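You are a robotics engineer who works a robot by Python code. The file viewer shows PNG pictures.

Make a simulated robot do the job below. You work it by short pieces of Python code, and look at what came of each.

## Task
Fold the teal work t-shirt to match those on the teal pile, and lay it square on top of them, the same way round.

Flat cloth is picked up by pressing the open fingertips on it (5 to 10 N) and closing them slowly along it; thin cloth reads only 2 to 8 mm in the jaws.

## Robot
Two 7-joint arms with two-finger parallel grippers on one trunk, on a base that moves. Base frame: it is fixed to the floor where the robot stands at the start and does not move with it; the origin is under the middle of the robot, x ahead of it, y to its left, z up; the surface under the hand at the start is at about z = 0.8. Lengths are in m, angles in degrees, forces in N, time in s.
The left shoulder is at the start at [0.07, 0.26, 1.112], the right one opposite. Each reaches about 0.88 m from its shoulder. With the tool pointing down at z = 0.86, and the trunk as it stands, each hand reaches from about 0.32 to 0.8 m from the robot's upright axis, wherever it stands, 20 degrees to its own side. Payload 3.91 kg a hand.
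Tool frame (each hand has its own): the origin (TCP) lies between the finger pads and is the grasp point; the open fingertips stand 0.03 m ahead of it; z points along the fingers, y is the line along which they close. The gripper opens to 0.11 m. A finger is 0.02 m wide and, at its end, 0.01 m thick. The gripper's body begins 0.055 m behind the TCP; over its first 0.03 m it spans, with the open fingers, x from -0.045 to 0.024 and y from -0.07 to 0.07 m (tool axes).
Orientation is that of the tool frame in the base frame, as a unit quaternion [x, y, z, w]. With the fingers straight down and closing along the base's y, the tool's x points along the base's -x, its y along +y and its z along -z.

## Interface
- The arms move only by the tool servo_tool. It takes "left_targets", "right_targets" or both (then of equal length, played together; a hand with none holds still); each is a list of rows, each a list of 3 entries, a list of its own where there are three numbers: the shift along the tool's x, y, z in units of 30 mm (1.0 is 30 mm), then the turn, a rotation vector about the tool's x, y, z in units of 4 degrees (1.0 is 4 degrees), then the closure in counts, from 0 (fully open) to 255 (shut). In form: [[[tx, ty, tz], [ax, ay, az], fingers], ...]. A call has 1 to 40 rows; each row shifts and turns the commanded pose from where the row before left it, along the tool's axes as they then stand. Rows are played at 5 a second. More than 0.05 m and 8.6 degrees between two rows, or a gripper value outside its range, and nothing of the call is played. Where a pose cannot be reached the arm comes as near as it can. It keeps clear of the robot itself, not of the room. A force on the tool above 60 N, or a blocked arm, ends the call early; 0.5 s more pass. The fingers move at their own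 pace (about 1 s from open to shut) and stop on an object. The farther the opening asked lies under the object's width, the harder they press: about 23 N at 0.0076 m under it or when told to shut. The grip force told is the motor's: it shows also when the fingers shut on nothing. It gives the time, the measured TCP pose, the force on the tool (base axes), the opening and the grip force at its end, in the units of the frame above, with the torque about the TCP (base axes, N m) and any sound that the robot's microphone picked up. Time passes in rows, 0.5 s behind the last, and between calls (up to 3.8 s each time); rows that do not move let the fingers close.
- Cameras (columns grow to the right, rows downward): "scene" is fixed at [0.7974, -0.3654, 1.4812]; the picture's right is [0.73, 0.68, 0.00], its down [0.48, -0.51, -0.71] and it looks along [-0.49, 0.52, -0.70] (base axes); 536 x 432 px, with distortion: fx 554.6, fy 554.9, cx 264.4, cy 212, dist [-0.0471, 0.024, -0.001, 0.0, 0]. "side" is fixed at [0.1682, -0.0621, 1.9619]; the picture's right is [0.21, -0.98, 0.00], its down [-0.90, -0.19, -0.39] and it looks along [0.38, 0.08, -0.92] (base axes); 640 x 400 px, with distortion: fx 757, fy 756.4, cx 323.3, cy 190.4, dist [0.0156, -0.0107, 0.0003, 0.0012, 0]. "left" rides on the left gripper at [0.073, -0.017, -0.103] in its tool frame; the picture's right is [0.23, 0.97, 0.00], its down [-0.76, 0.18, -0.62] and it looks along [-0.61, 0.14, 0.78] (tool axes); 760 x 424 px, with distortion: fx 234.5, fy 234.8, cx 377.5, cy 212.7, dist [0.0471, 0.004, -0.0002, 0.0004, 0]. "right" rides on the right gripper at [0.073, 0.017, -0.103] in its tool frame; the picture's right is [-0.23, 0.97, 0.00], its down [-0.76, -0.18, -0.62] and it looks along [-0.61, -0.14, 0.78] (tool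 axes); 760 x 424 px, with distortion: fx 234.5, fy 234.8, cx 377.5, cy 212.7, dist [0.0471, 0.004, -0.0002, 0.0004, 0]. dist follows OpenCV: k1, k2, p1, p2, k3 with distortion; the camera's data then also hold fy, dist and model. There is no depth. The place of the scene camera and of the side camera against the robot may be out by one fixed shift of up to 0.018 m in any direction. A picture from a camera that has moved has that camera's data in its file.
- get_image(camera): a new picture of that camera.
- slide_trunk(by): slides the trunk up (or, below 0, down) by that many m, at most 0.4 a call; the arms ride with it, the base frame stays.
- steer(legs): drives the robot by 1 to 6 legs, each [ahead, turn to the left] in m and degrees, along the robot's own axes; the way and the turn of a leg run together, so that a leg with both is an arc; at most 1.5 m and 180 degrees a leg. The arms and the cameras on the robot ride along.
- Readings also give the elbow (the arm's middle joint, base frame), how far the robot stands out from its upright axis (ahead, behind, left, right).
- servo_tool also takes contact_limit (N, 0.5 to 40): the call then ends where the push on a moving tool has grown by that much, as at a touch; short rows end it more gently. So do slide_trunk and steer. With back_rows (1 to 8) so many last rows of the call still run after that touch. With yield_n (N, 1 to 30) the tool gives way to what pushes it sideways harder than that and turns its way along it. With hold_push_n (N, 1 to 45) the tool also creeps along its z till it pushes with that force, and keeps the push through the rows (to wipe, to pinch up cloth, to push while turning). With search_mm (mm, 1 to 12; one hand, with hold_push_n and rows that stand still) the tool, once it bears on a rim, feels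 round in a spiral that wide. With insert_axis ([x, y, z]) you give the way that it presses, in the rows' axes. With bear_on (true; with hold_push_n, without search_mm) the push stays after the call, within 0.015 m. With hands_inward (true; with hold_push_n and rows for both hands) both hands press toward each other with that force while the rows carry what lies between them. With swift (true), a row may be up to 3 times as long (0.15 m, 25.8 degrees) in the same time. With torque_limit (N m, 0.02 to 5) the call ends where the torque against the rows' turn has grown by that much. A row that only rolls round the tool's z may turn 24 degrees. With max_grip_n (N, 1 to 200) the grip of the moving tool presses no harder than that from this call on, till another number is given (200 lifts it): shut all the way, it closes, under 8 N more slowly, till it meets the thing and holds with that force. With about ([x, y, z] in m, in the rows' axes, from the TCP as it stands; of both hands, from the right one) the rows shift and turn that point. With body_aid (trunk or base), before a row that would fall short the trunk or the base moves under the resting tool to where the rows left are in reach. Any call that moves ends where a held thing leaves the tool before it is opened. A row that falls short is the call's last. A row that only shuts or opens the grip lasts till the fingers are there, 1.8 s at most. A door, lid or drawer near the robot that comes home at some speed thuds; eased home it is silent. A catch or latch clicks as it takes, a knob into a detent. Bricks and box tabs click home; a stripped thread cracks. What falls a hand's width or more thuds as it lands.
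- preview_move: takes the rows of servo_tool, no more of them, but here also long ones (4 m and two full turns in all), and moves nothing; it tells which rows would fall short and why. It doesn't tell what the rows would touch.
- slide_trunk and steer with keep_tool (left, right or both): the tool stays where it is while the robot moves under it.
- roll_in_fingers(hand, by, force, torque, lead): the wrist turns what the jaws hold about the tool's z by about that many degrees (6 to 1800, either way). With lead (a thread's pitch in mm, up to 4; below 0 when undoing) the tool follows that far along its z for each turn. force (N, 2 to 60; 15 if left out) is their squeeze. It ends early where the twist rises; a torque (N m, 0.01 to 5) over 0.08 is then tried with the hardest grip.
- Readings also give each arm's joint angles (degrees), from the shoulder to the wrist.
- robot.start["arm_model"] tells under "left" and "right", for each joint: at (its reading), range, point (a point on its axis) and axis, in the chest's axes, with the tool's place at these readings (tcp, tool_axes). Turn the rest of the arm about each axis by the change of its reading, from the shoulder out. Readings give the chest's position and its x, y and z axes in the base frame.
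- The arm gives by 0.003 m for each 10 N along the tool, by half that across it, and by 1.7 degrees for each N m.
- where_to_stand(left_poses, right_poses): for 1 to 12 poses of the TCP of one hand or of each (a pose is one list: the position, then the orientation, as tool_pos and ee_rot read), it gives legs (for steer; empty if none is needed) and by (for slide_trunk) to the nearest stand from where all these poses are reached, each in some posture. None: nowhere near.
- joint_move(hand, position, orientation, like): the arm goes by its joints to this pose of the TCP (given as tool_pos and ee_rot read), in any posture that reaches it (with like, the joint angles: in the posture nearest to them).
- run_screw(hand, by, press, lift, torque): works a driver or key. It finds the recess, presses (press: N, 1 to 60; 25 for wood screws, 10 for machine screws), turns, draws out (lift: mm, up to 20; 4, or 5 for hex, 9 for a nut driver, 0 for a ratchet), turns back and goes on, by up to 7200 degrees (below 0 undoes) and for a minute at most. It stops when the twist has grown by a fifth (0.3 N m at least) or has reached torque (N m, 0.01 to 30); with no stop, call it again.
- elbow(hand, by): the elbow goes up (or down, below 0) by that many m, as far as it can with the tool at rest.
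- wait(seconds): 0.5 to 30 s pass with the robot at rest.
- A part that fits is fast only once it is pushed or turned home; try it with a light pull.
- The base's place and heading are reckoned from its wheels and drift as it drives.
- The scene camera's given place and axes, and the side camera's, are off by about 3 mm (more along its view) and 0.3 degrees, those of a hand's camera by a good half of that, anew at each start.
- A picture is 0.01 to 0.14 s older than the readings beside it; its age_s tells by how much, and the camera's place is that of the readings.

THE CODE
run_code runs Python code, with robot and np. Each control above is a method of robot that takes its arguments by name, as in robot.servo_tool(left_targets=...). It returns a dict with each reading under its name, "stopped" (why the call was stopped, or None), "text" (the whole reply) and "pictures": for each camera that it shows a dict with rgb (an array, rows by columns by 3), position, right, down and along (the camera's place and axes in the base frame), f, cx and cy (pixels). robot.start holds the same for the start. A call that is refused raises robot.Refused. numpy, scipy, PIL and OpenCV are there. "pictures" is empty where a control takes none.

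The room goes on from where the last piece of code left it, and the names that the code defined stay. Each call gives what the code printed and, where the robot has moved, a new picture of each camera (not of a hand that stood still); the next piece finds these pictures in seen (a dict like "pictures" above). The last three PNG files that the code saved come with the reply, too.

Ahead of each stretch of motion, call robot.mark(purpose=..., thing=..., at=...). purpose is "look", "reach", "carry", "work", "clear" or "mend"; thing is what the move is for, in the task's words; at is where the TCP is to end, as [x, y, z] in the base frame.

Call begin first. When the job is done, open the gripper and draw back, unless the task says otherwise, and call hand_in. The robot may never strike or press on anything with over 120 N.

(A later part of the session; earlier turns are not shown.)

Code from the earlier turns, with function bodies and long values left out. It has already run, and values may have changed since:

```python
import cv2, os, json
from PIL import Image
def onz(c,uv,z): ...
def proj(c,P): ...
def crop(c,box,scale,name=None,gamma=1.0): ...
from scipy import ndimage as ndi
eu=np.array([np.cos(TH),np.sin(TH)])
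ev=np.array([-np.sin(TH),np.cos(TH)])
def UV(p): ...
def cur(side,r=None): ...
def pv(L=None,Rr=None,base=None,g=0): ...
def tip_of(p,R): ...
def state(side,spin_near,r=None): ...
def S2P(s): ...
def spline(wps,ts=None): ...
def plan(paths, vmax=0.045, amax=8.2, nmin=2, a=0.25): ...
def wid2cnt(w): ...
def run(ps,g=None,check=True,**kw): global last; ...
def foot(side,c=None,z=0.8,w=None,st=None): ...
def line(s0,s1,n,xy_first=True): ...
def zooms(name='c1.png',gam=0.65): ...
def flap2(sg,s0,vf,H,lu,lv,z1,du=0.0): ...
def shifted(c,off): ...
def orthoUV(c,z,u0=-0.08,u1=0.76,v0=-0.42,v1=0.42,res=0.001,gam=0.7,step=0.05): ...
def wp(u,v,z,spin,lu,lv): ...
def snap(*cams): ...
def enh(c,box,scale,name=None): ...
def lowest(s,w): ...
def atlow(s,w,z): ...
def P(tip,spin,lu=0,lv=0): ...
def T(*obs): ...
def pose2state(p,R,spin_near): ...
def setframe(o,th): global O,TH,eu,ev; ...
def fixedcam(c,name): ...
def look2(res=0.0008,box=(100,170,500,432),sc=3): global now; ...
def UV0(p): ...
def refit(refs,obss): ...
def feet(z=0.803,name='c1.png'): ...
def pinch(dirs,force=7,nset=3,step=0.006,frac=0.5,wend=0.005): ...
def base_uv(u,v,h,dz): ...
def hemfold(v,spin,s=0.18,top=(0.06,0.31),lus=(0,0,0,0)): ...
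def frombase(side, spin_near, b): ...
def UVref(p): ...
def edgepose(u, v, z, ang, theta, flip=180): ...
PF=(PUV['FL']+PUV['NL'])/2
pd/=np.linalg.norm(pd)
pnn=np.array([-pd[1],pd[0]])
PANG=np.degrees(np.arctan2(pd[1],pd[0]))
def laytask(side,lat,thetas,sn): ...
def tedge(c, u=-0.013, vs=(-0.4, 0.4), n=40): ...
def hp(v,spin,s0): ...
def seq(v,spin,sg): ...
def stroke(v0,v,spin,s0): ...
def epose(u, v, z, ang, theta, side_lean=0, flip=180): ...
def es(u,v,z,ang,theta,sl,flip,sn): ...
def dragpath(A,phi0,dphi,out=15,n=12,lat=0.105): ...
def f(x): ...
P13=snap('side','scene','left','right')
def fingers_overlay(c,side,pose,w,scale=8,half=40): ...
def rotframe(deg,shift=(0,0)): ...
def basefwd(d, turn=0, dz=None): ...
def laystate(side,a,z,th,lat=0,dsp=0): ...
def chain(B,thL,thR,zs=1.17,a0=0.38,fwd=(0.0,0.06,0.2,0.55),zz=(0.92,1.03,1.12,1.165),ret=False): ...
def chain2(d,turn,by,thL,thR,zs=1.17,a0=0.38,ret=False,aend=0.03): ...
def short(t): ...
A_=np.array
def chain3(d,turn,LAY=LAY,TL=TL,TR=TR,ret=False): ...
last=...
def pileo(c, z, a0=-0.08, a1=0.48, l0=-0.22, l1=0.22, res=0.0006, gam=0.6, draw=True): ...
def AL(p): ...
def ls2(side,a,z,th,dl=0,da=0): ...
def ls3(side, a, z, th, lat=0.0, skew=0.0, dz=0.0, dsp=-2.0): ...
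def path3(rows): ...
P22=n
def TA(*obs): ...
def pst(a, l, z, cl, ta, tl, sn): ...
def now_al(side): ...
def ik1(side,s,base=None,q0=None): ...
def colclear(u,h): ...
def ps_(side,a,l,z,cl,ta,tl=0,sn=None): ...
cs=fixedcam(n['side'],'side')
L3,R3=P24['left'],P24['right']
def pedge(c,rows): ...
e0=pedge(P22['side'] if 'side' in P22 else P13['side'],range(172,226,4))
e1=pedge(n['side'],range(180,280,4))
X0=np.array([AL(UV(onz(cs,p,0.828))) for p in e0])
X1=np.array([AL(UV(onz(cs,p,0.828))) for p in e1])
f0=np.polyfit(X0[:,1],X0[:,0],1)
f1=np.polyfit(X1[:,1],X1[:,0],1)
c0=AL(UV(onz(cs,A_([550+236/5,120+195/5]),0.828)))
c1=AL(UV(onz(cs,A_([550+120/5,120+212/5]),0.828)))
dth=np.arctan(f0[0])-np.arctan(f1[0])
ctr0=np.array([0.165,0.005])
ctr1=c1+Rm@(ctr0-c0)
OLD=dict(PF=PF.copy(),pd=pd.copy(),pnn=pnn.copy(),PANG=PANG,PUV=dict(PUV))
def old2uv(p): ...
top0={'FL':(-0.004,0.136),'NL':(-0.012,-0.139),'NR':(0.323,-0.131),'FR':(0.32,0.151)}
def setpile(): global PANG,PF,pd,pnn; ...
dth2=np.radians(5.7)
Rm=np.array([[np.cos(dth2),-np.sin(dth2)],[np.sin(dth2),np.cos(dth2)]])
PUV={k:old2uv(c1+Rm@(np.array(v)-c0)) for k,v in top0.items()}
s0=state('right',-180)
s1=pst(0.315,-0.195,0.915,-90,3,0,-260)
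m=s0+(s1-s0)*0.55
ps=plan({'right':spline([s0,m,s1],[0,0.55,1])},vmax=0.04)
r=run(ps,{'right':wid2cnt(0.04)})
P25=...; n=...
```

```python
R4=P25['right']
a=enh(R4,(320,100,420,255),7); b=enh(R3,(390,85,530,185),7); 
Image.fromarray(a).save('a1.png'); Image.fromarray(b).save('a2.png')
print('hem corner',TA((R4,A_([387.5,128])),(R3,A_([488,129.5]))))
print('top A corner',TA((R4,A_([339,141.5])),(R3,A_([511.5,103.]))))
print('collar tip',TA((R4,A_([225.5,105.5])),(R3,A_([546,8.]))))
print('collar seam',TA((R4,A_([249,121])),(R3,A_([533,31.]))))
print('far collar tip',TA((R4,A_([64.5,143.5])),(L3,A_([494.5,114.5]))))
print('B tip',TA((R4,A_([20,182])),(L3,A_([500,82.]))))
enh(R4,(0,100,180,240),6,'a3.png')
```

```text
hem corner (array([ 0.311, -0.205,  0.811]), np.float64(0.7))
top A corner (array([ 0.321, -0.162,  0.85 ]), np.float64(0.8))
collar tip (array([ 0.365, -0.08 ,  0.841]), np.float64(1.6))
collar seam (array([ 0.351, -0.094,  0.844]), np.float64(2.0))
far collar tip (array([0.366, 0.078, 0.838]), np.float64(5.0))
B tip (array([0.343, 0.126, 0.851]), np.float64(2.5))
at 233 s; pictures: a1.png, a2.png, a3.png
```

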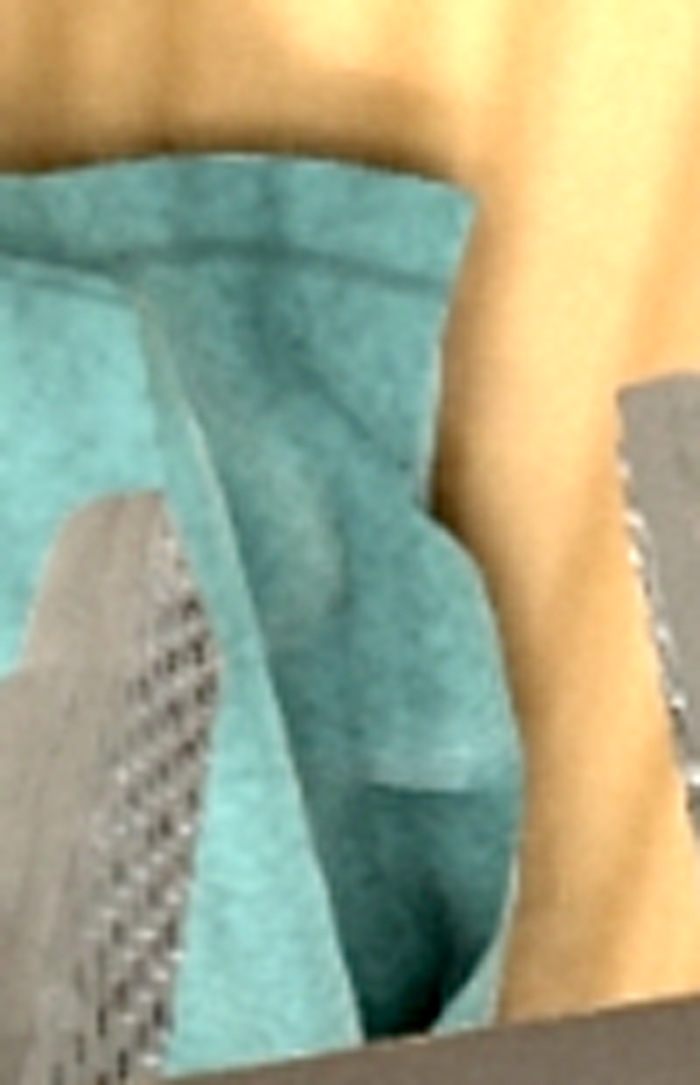

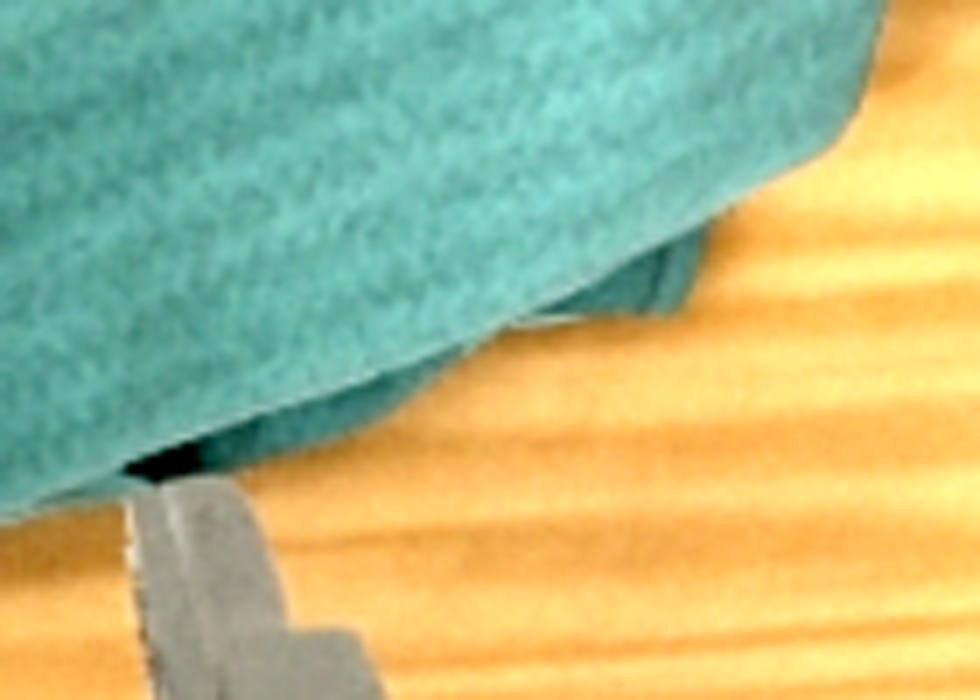

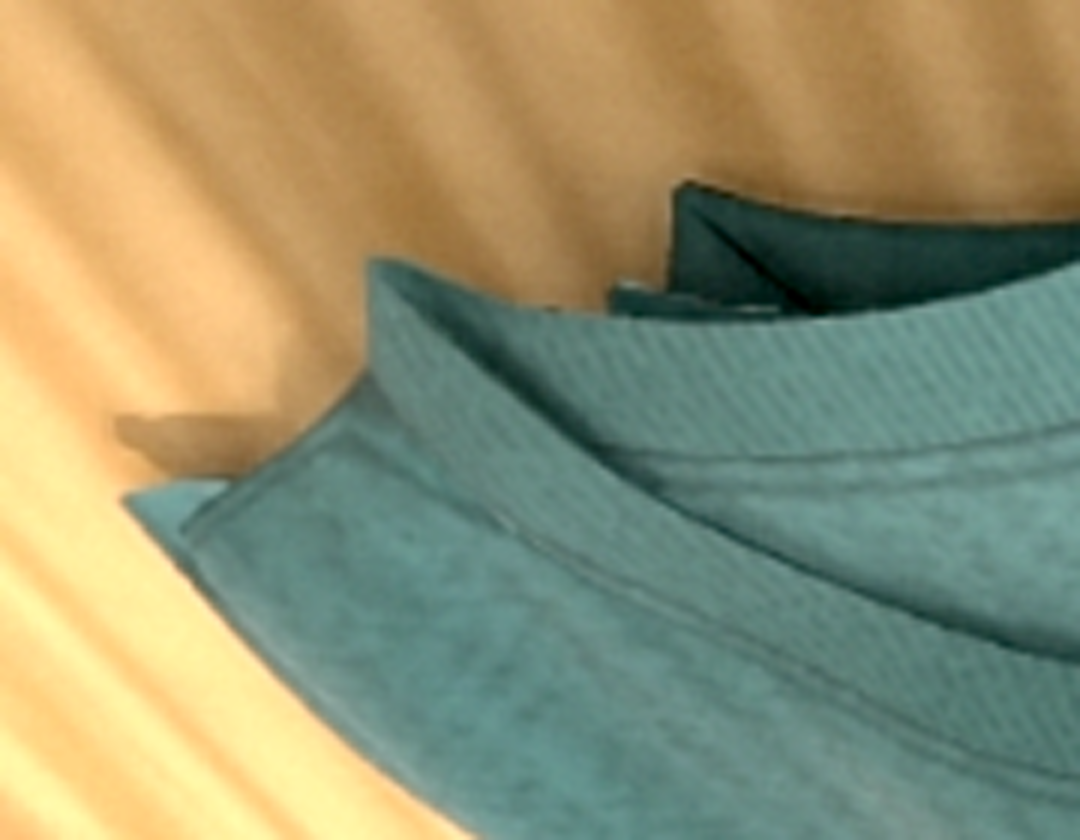

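```python
s0=state('right',-250); s1=pst(0.316,-0.201,0.826,-90,-4,8,-250)
m=s0+(s1-s0)*0.5; m[:2]=s1[:2]-0.006*(pnn[0]*eu+pnn[1]*ev)
ps=plan({'right':spline([s0,m,s1],[0,0.5,1])},vmax=0.028); print(len(ps['right']))
r=run(ps,{'right':wid2cnt(0.032)})
def foot1(side,z,name='c1.png',box=(250,60,510,260),sc=5,gam=0.7):
    c=snap(side)[side]; p,R=cur(side); w=last[side+'_gripper_width']; x0,y0,x1,y1=box
    im=enh(c,box,sc)
    if z is not None:
      for sg in (-1,1):
        q=np.array([p+R.apply([x,sg*y,0.03]) for x,y in [(-.01,w/2),(.01,w/2),(.01,w/2+.01),(-.01,w/2+.01)]]); q[:,2]=z
        cv2.polylines(im,[np.round((proj(c,q)-[x0,y0]+0.5)*sc-0.5).astype(np.int32)],True,(255,255,0),1)
    Image.fromarray(im).save(name); return c
R5=foot1('right',0.808); print(now_al('right'))
```

```text
5
t 234.2 stopped: None
  left tip [ 0.786 -0.456  1.015] uv [ 0.443 -0.478] F [0.1, -0.2, -0.4] w 0.0406 gf 0.0 q [112.5, 30.7, -102.3, 103.0, -70.4, 5.7, 44.2]
  right tip [ 0.592 -0.774  0.826] uv [ 0.226 -0.78 ] F [-0.5, -0.8, -0.1] w 0.0318 gf 0.1 q [93.6, 13.5, -119.1, 54.3, -62.3, 25.8, -21.9]
  > right joints allow a turn about the tool's z of: [210.0, -170.0]
  base [  0.236  -0.185 -42.532   0.061]
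[  0.316  -0.2     0.826 -90.096  -4.197   7.835]
at 234 s; pictures: scene, right, side, c1.png
```

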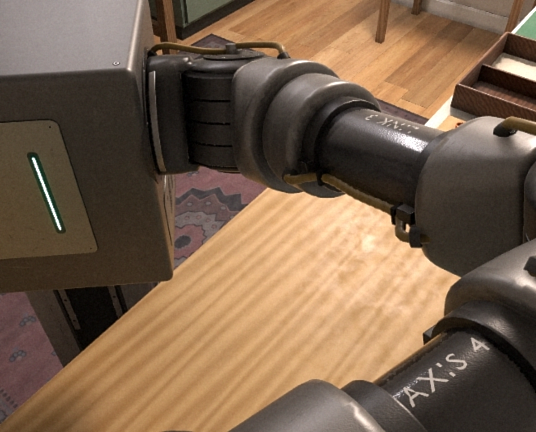

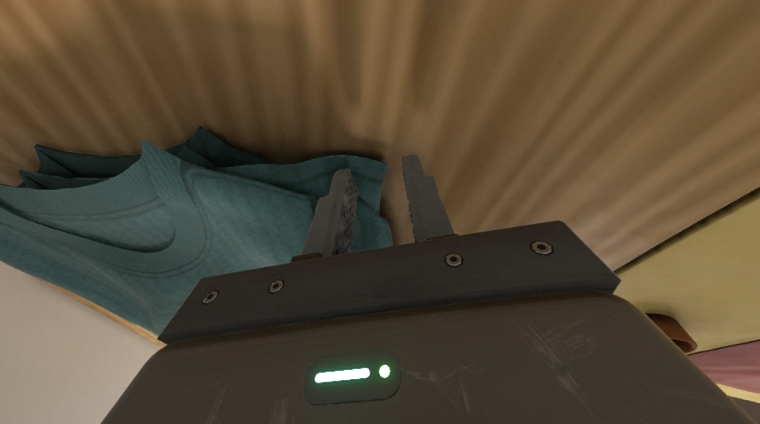

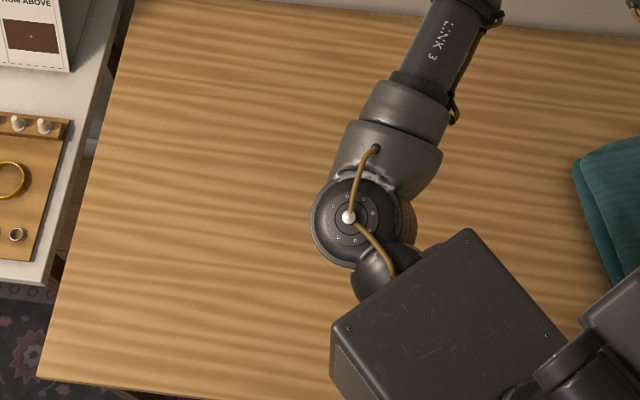

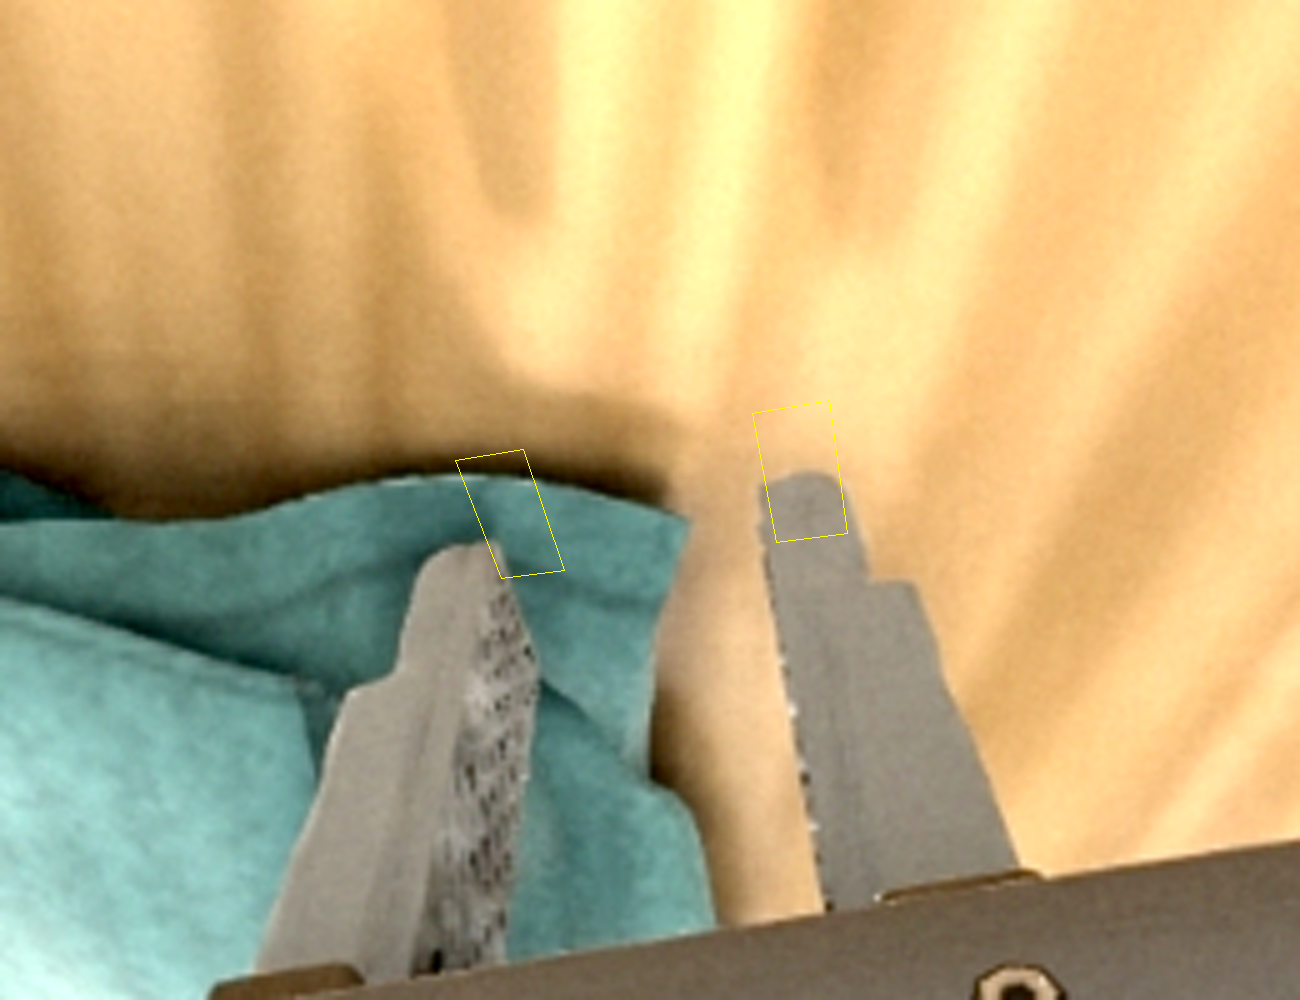

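```python
s0=state('right',-250); s1=pst(0.312,-0.200,0.796,-90,-3,3.5,-250)
r=run({'right':line(s0,s1,6)},contact_limit=3)
print(now_al('right')); foot1('right',None,'c0.png')
dl=pnn[0]*eu+pnn[1]*ev
if state('right',-250)[2]<0.808:
    pinch({'right':dl},force=5,nset=2,step=0.005,frac=0.5,wend=0.004)
    print(now_al('right')); foot1('right',None)
```

```text
t 236.1 stopped: stopped in row 6 (right hand): the force on the tool changed by as much as was asked; the commanded pose now lies on the row's line, as far along as the tool got
  left tip [ 0.786 -0.456  1.015] uv [ 0.442 -0.478] F [-0.1, -0.3, -0.4] w 0.0406 gf 0.1 q [112.5, 30.7, -102.3, 103.0, -70.4, 5.7, 44.2]
  right tip [ 0.59  -0.77   0.802] uv [ 0.224 -0.777] F [0.1, -1.1, 0.7] w 0.0319 gf 0.0 q [91.7, 10.1, -121.4, 51.6, -63.2, 24.1, -21.4]
  > right joints allow a turn about the tool's z of: [210.0, -170.0]
  > stopped in row 6 (right hand): the force on the tool changed by as much as was asked; the commanded pose now lies on the row's line, as far along as the tool got
  base [  0.236  -0.185 -42.532   0.061]
[  0.312  -0.2     0.802 -89.976  -2.915   3.721]
t 238.1 stopped: None
  left tip [ 0.785 -0.456  1.016] uv [ 0.442 -0.477] F [-0.1, -0.2, -0.3] w 0.0406 gf 0.0 q [112.5, 30.7, -102.3, 103.0, -70.4, 5.7, 44.2]
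  right tip [ 0.602 -0.765  0.802] uv [ 0.237 -0.772] F [-1.1, -1.4, 3.8] w 0.0036 gf 3.1 q [91.1, 7.2, -122.3, 47.5, -63.4, 26.1, -21.9]
  > right joints allow a turn about the tool's z of: [210.0, -170.0]
  base [  0.236  -0.185 -42.54    0.061]
[  0.312  -0.187   0.802 -90.233  -3.003   3.665]
at 238 s; pictures: scene, right, side, c0.png, c1.png
```

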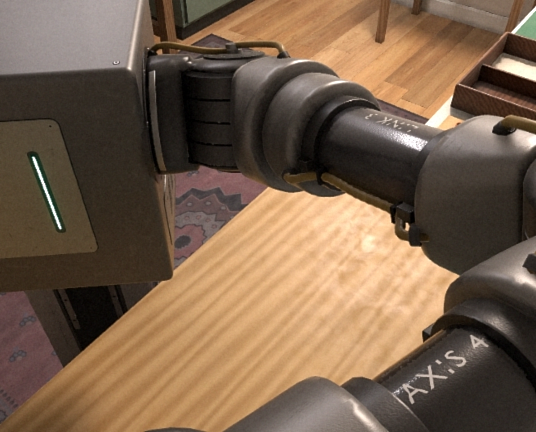

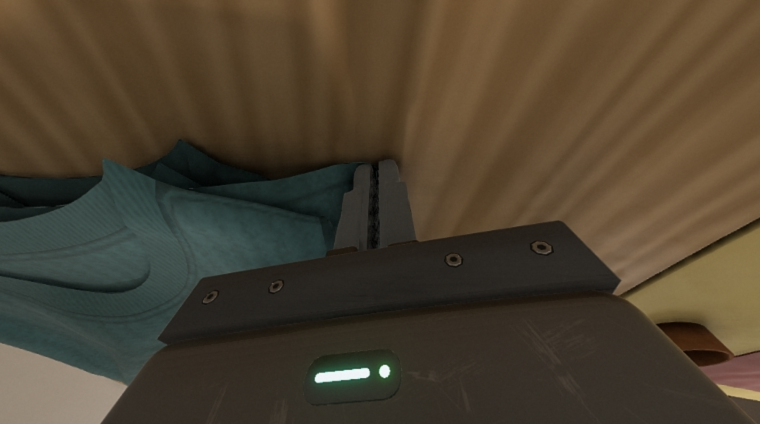

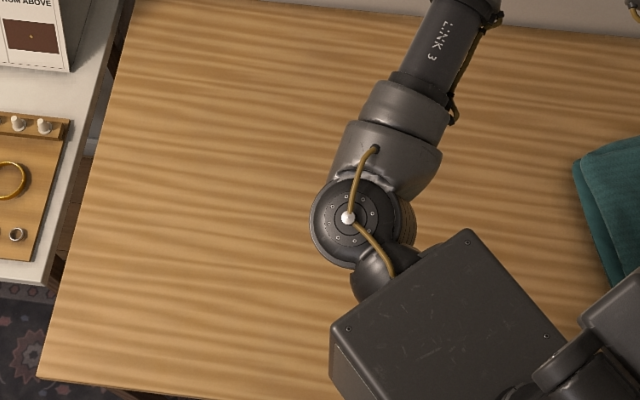

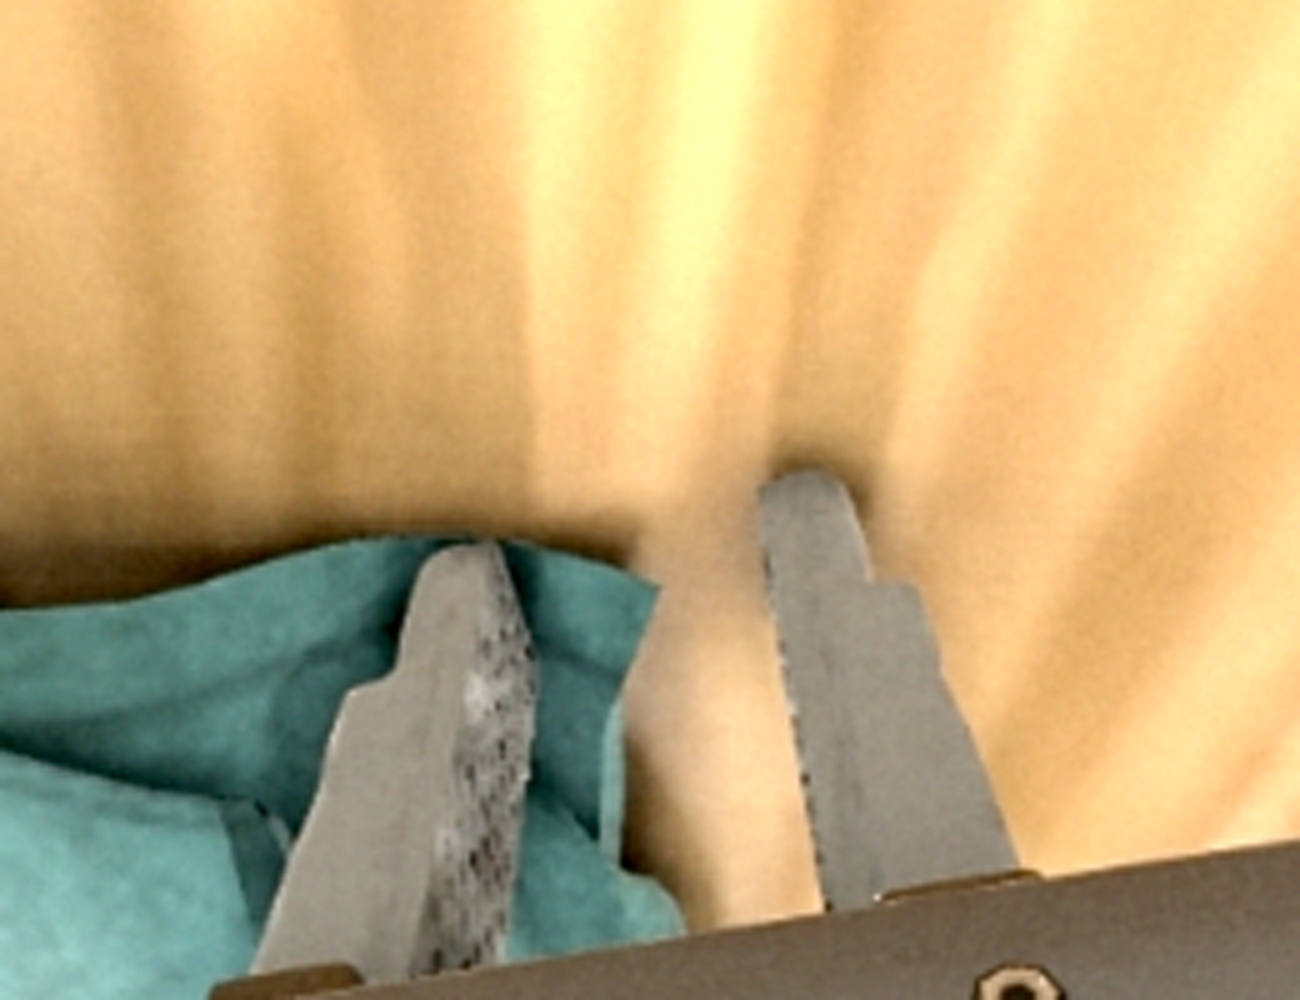

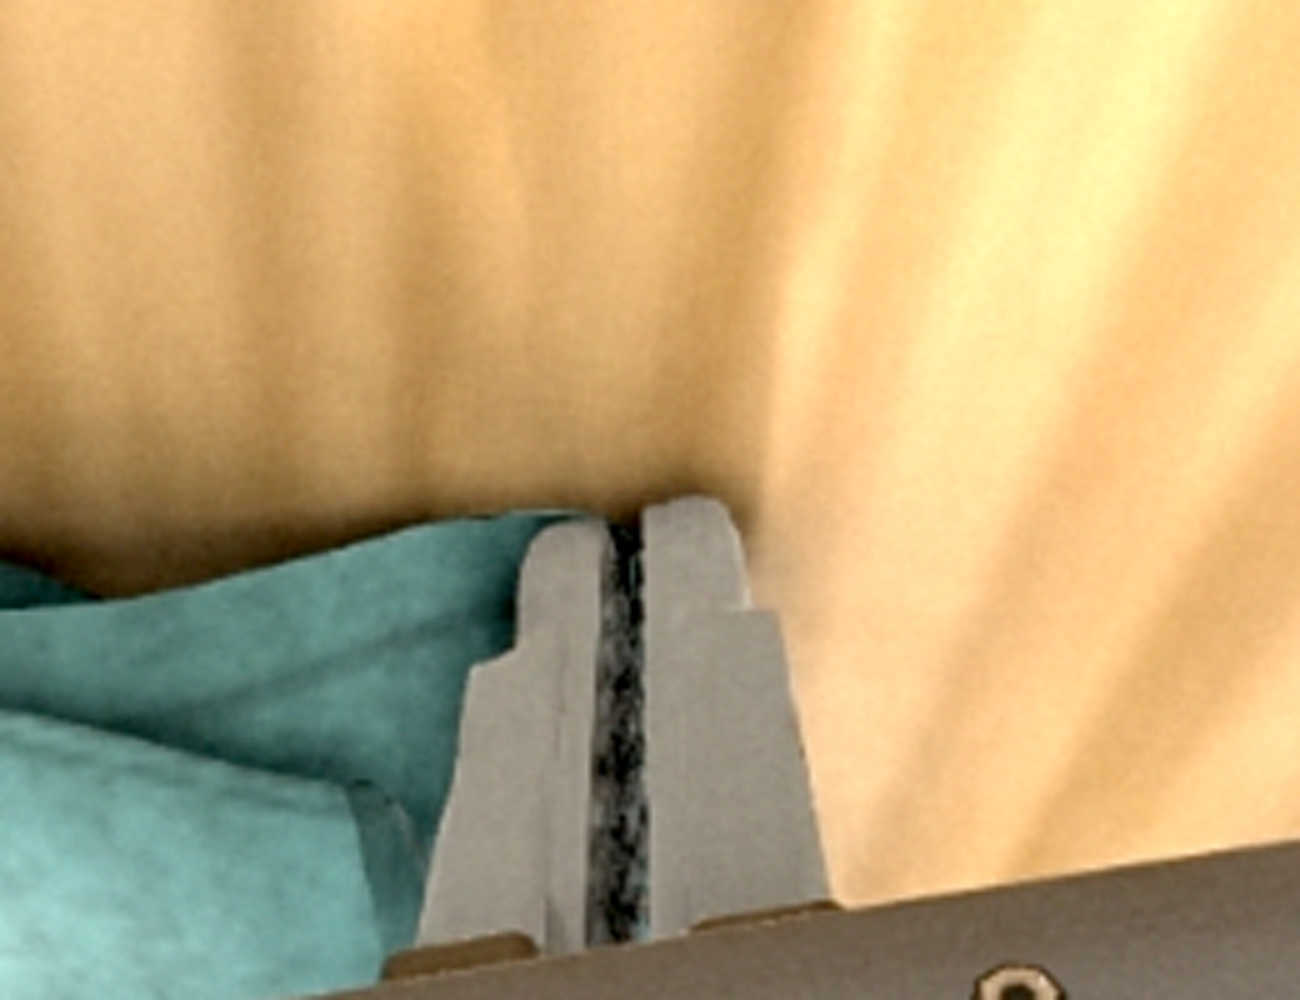

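```python
def ppath(side,rows,sn):
    keys=[state(side,sn)]+[pst(*r,sn) for r in rows]
    dd=np.r_[0,np.cumsum(np.linalg.norm(np.diff(np.array(keys)[:,:3],axis=0),axis=1)+1e-4)]; dd/=dd[-1]
    return spline(keys,dd)
f=ppath('right',[(0.320,-0.186,0.811,-90,-4,3),(0.336,-0.180,0.824,-90,-6,2),(0.347,-0.168,0.837,-90,-8,1),(0.351,-0.152,0.843,-90,-9,0)],-250)
f2=ppath('right',[(0.351,-0.152,0.843,-90,-9,0),(0.355,-0.095,0.843,-90,-9,0)],-250)
print(short(pv(None,[S2P(f(t)) for t in (0.5,1)]+[S2P(f2(1))],g=255)))
ps=plan({'right':f},vmax=0.010,amax=3); print(len(ps['right']))
r=run(ps); print(now_al('right')); R6=foot1('right',None,box=(170,60,510,260),sc=4)
```

```text
right 2, 3 short by 0.036 m
10
NOT RUN: right hand would fall short: row 6, 7, 8, 9 (row 6: joint 3 at its end (1 is at the shoulder); short by 0.01 m and 1.0 degrees; another posture of the arm reaches the last pose; with body_aid the robot looks for a place from which the rows are in reach)
[  0.312  -0.187   0.802 -90.233  -3.003   3.665]
at 238 s; pictures: scene, side, c1.png
```

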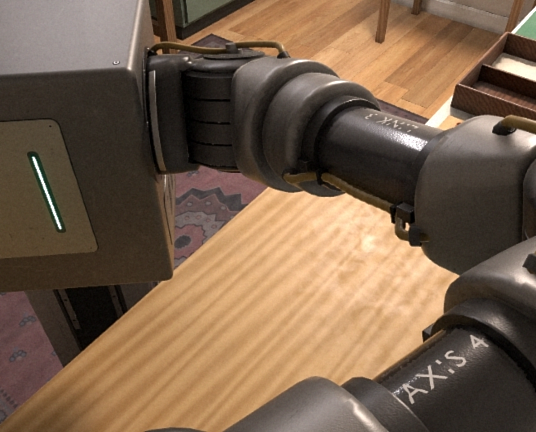

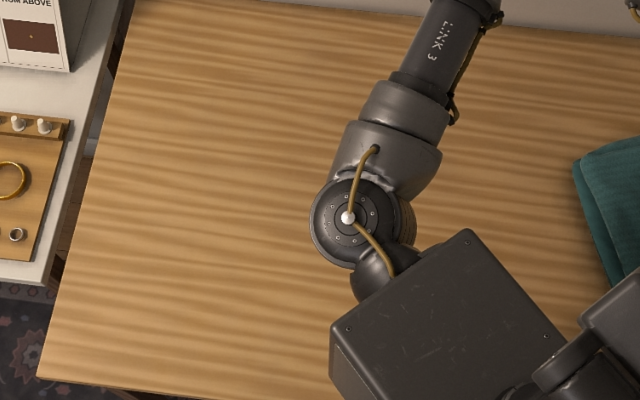

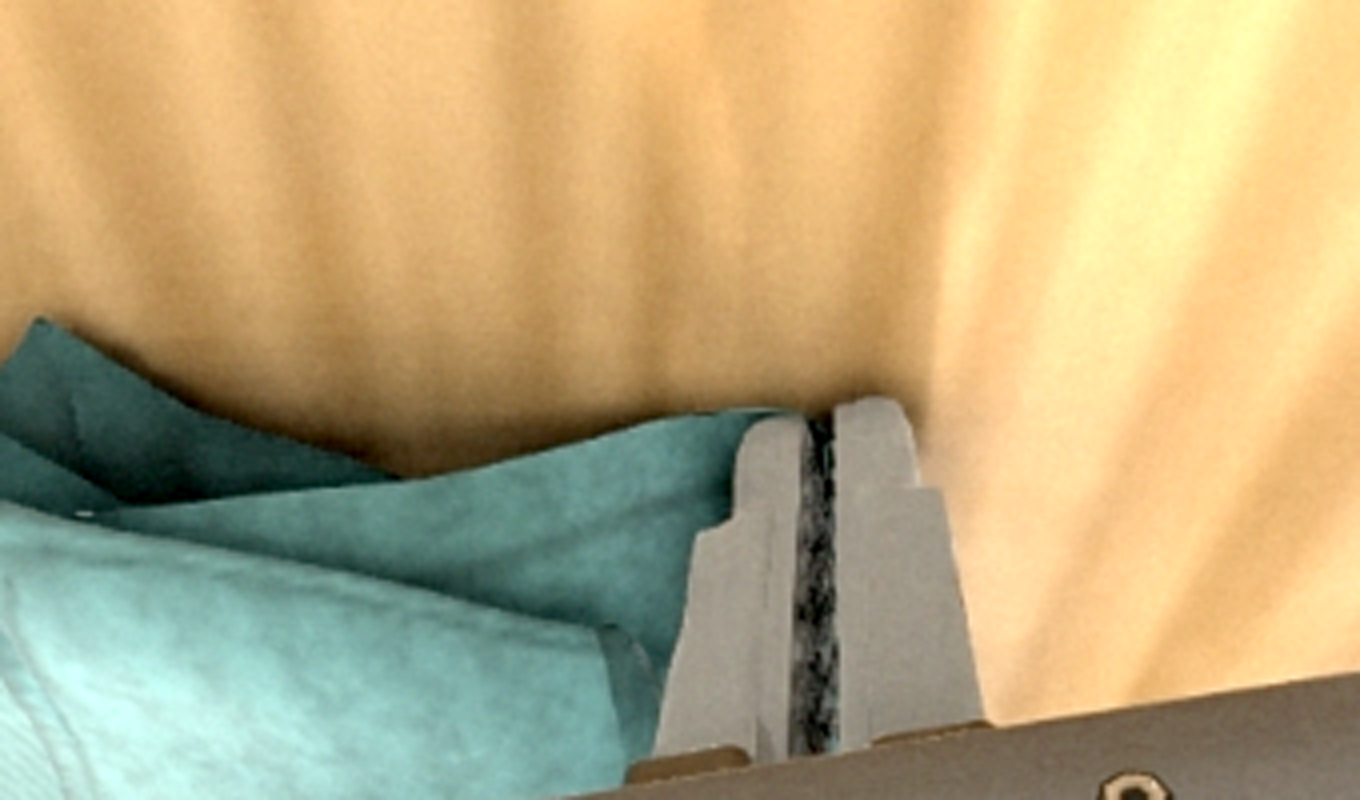

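```python
for ta,tl in ((0,6),(0,10),(0,14),(0,18),(4,8),(4,12),(8,6),(-4,18),(-4,22)):
    f=ppath('right',[(0.336,-0.180,0.824,-90,min(ta,0)*0.5-1,4),(0.351,-0.152,0.843,-90,ta*0.6,tl*0.6+1),(0.357,-0.09,0.843,-90,ta,tl)],-250)
    print(ta,tl,short(pv(None,[S2P(f(t)) for t in np.linspace(0,1,9)[1:]],g=255)))
```

```text
0 6 right 6, 7, 8 short by 0.008 m
0 10 right 8 short by 0.016 m
0 14 OK
0 18 OK
4 8 OK
4 12 OK
8 6 OK
-4 18 OK
-4 22 OK
at 238 s; pictures: scene, side
```

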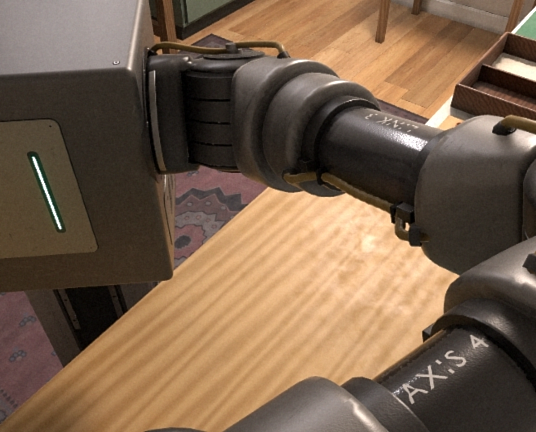

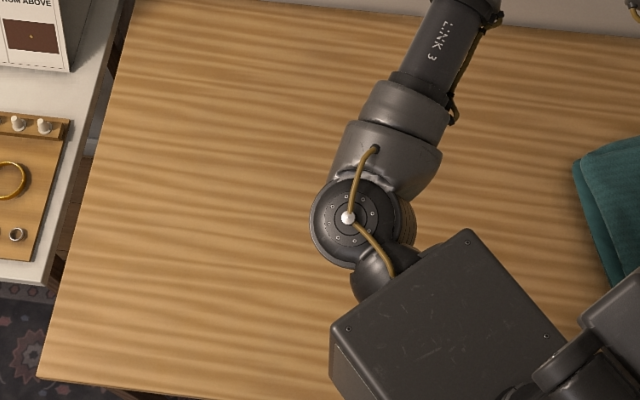

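```python
f=ppath('right',[(0.320,-0.186,0.811,-90,-2,4),(0.336,-0.180,0.824,-90,0,4),(0.347,-0.168,0.837,-90,1,5),(0.351,-0.152,0.844,-90,2,6)],-250)
ps=plan({'right':f},vmax=0.010,amax=3); print(len(ps['right']))
r=run(ps); print(now_al('right')); R6=foot1('right',None,box=(170,60,510,260),sc=4)
```

```text
9
t 240.3 stopped: None
  left tip [ 0.786 -0.456  1.015] uv [ 0.442 -0.478] F [0.0, -0.3, -0.4] w 0.0406 gf 0.0 q [112.5, 30.7, -102.3, 103.0, -70.4, 5.7, 44.2]
  right tip [ 0.651 -0.784  0.842] uv [ 0.284 -0.795] F [-0.3, 0.0, -0.4] w 0.0024 gf 23.1 q [93.0, 0.3, -127.0, 34.6, -62.2, 32.2, -24.5]
  > right joints allow a turn about the tool's z of: [210.0, -170.0]
  base [  0.236  -0.185 -42.532   0.061]
[  0.35   -0.151   0.842 -89.991   2.207   5.744]
at 240 s; pictures: scene, right, side, c1.png
```

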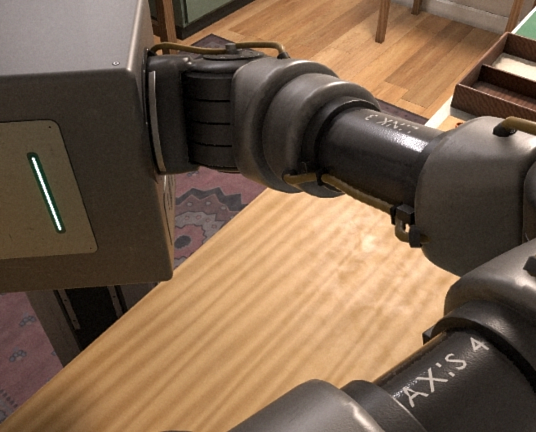

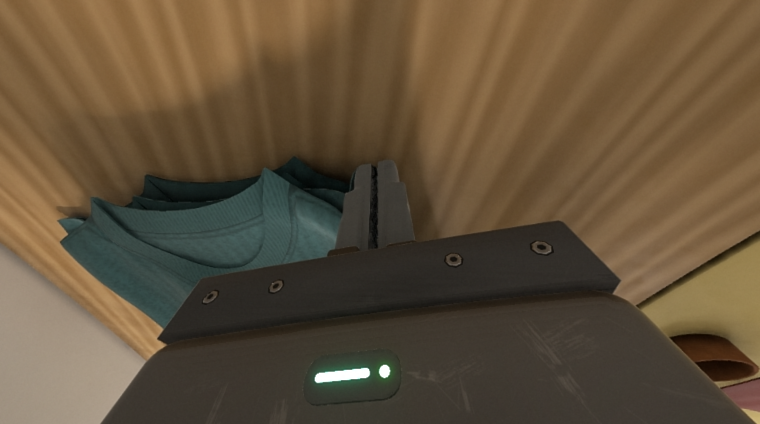

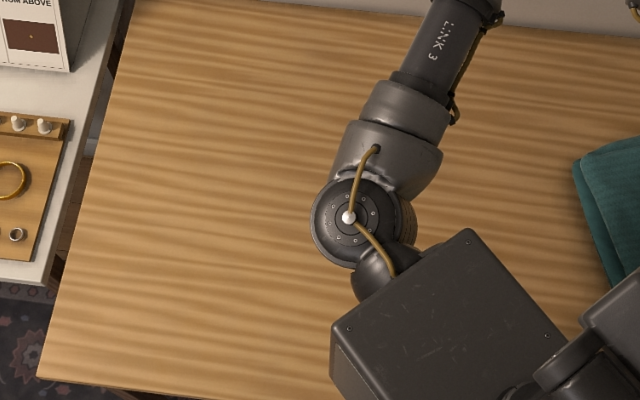

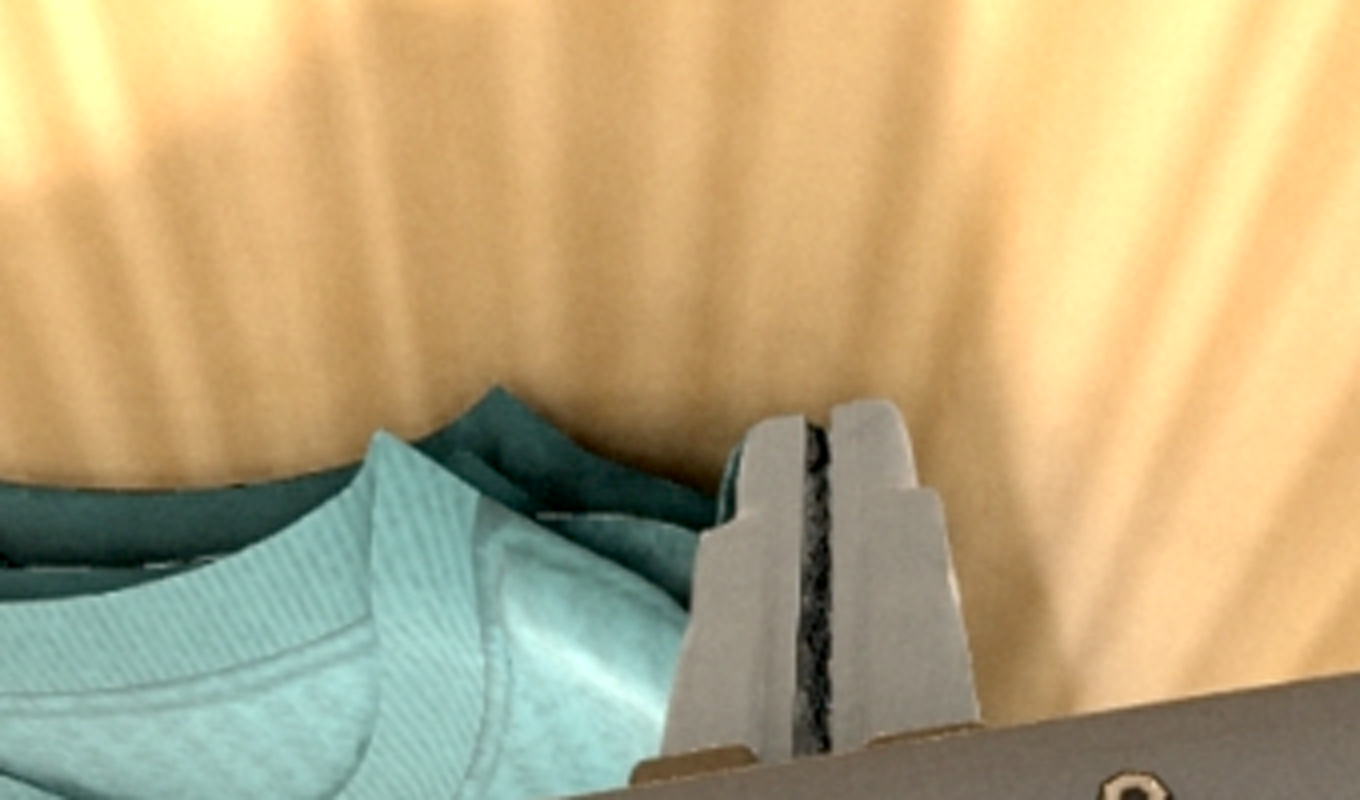

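```python
c=snap('left')['left']; Image.fromarray(crop(c,(0,0,760,424),2,gamma=0.7)).save('a1.png'); enh(c,(350,130,520,270),7,'a2.png')
print(proj(c,tip_of(*cur('right'))))
```

```text
[442.358 223.764]
at 241 s; pictures: a1.png, a2.png
```

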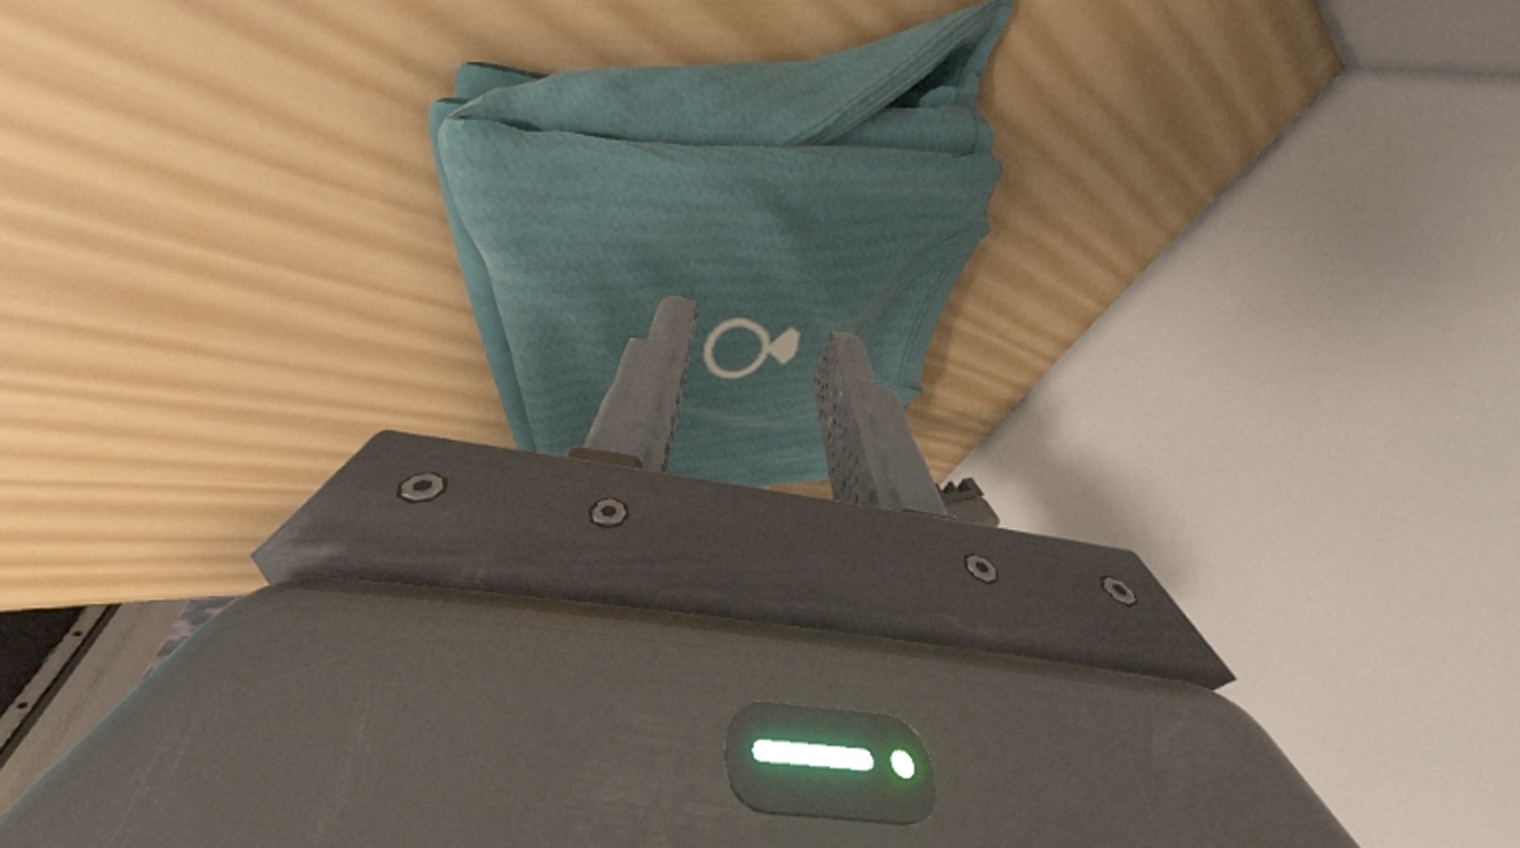

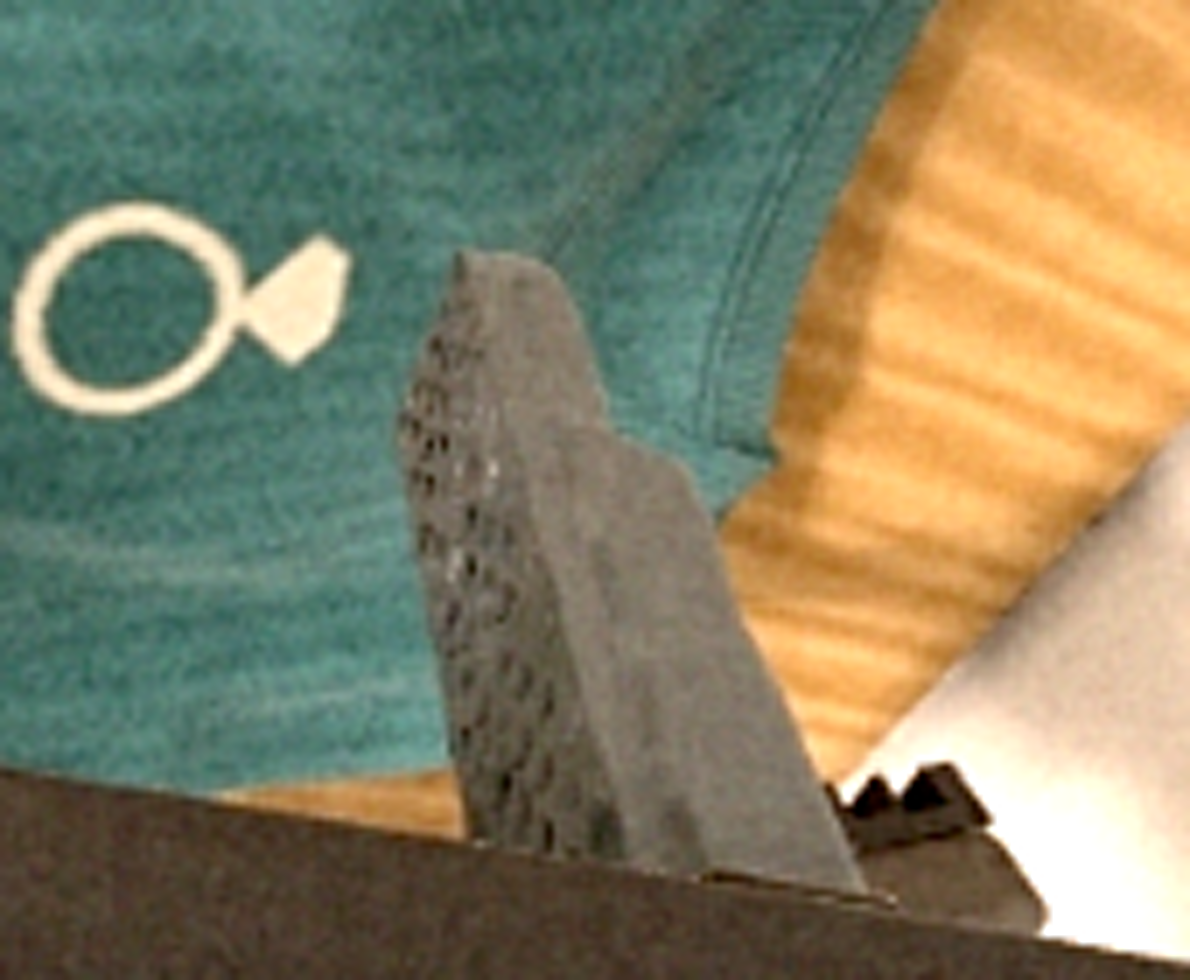

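```python
f=ppath('right',[(0.353,-0.136,0.8445,-90,2.5,7.5),(0.355,-0.120,0.845,-90,3,9)],-250)
ps=plan({'right':f},vmax=0.008,amax=3,nmin=5); N=len(ps['right']); ps['left']=[cur('left')]*N
r=run(ps,{'left':wid2cnt(0.105)}); print(now_al('right')); R7=foot1('right',None,box=(170,60,510,260),sc=4)
c=snap('left')['left']; enh(c,(350,130,520,270),7,'a2.png')
```

```text
t 242.8 stopped: None
  left tip [ 0.786 -0.456  1.015] uv [ 0.442 -0.477] F [0.1, -0.5, -0.3] w 0.1052 gf 0.1 q [112.5, 30.7, -102.3, 103.1, -70.5, 5.7, 44.3]
  right tip [ 0.682 -0.775  0.845] uv [ 0.316 -0.788] F [-1.0, -0.5, 0.0] w 0.0024 gf 23.1 q [91.5, -3.9, -129.8, 27.3, -58.6, 37.0, -23.6]
  > left joints allow a turn about the tool's z of: [220.0, -130.0]
  > right joints allow a turn about the tool's z of: [200.0, -170.0]
  base [  0.236  -0.185 -42.532   0.061]
[  0.355  -0.119   0.845 -89.706   3.254   9.267]
at 243 s; pictures: scene, right, left, side, c1.png, a2.png
```

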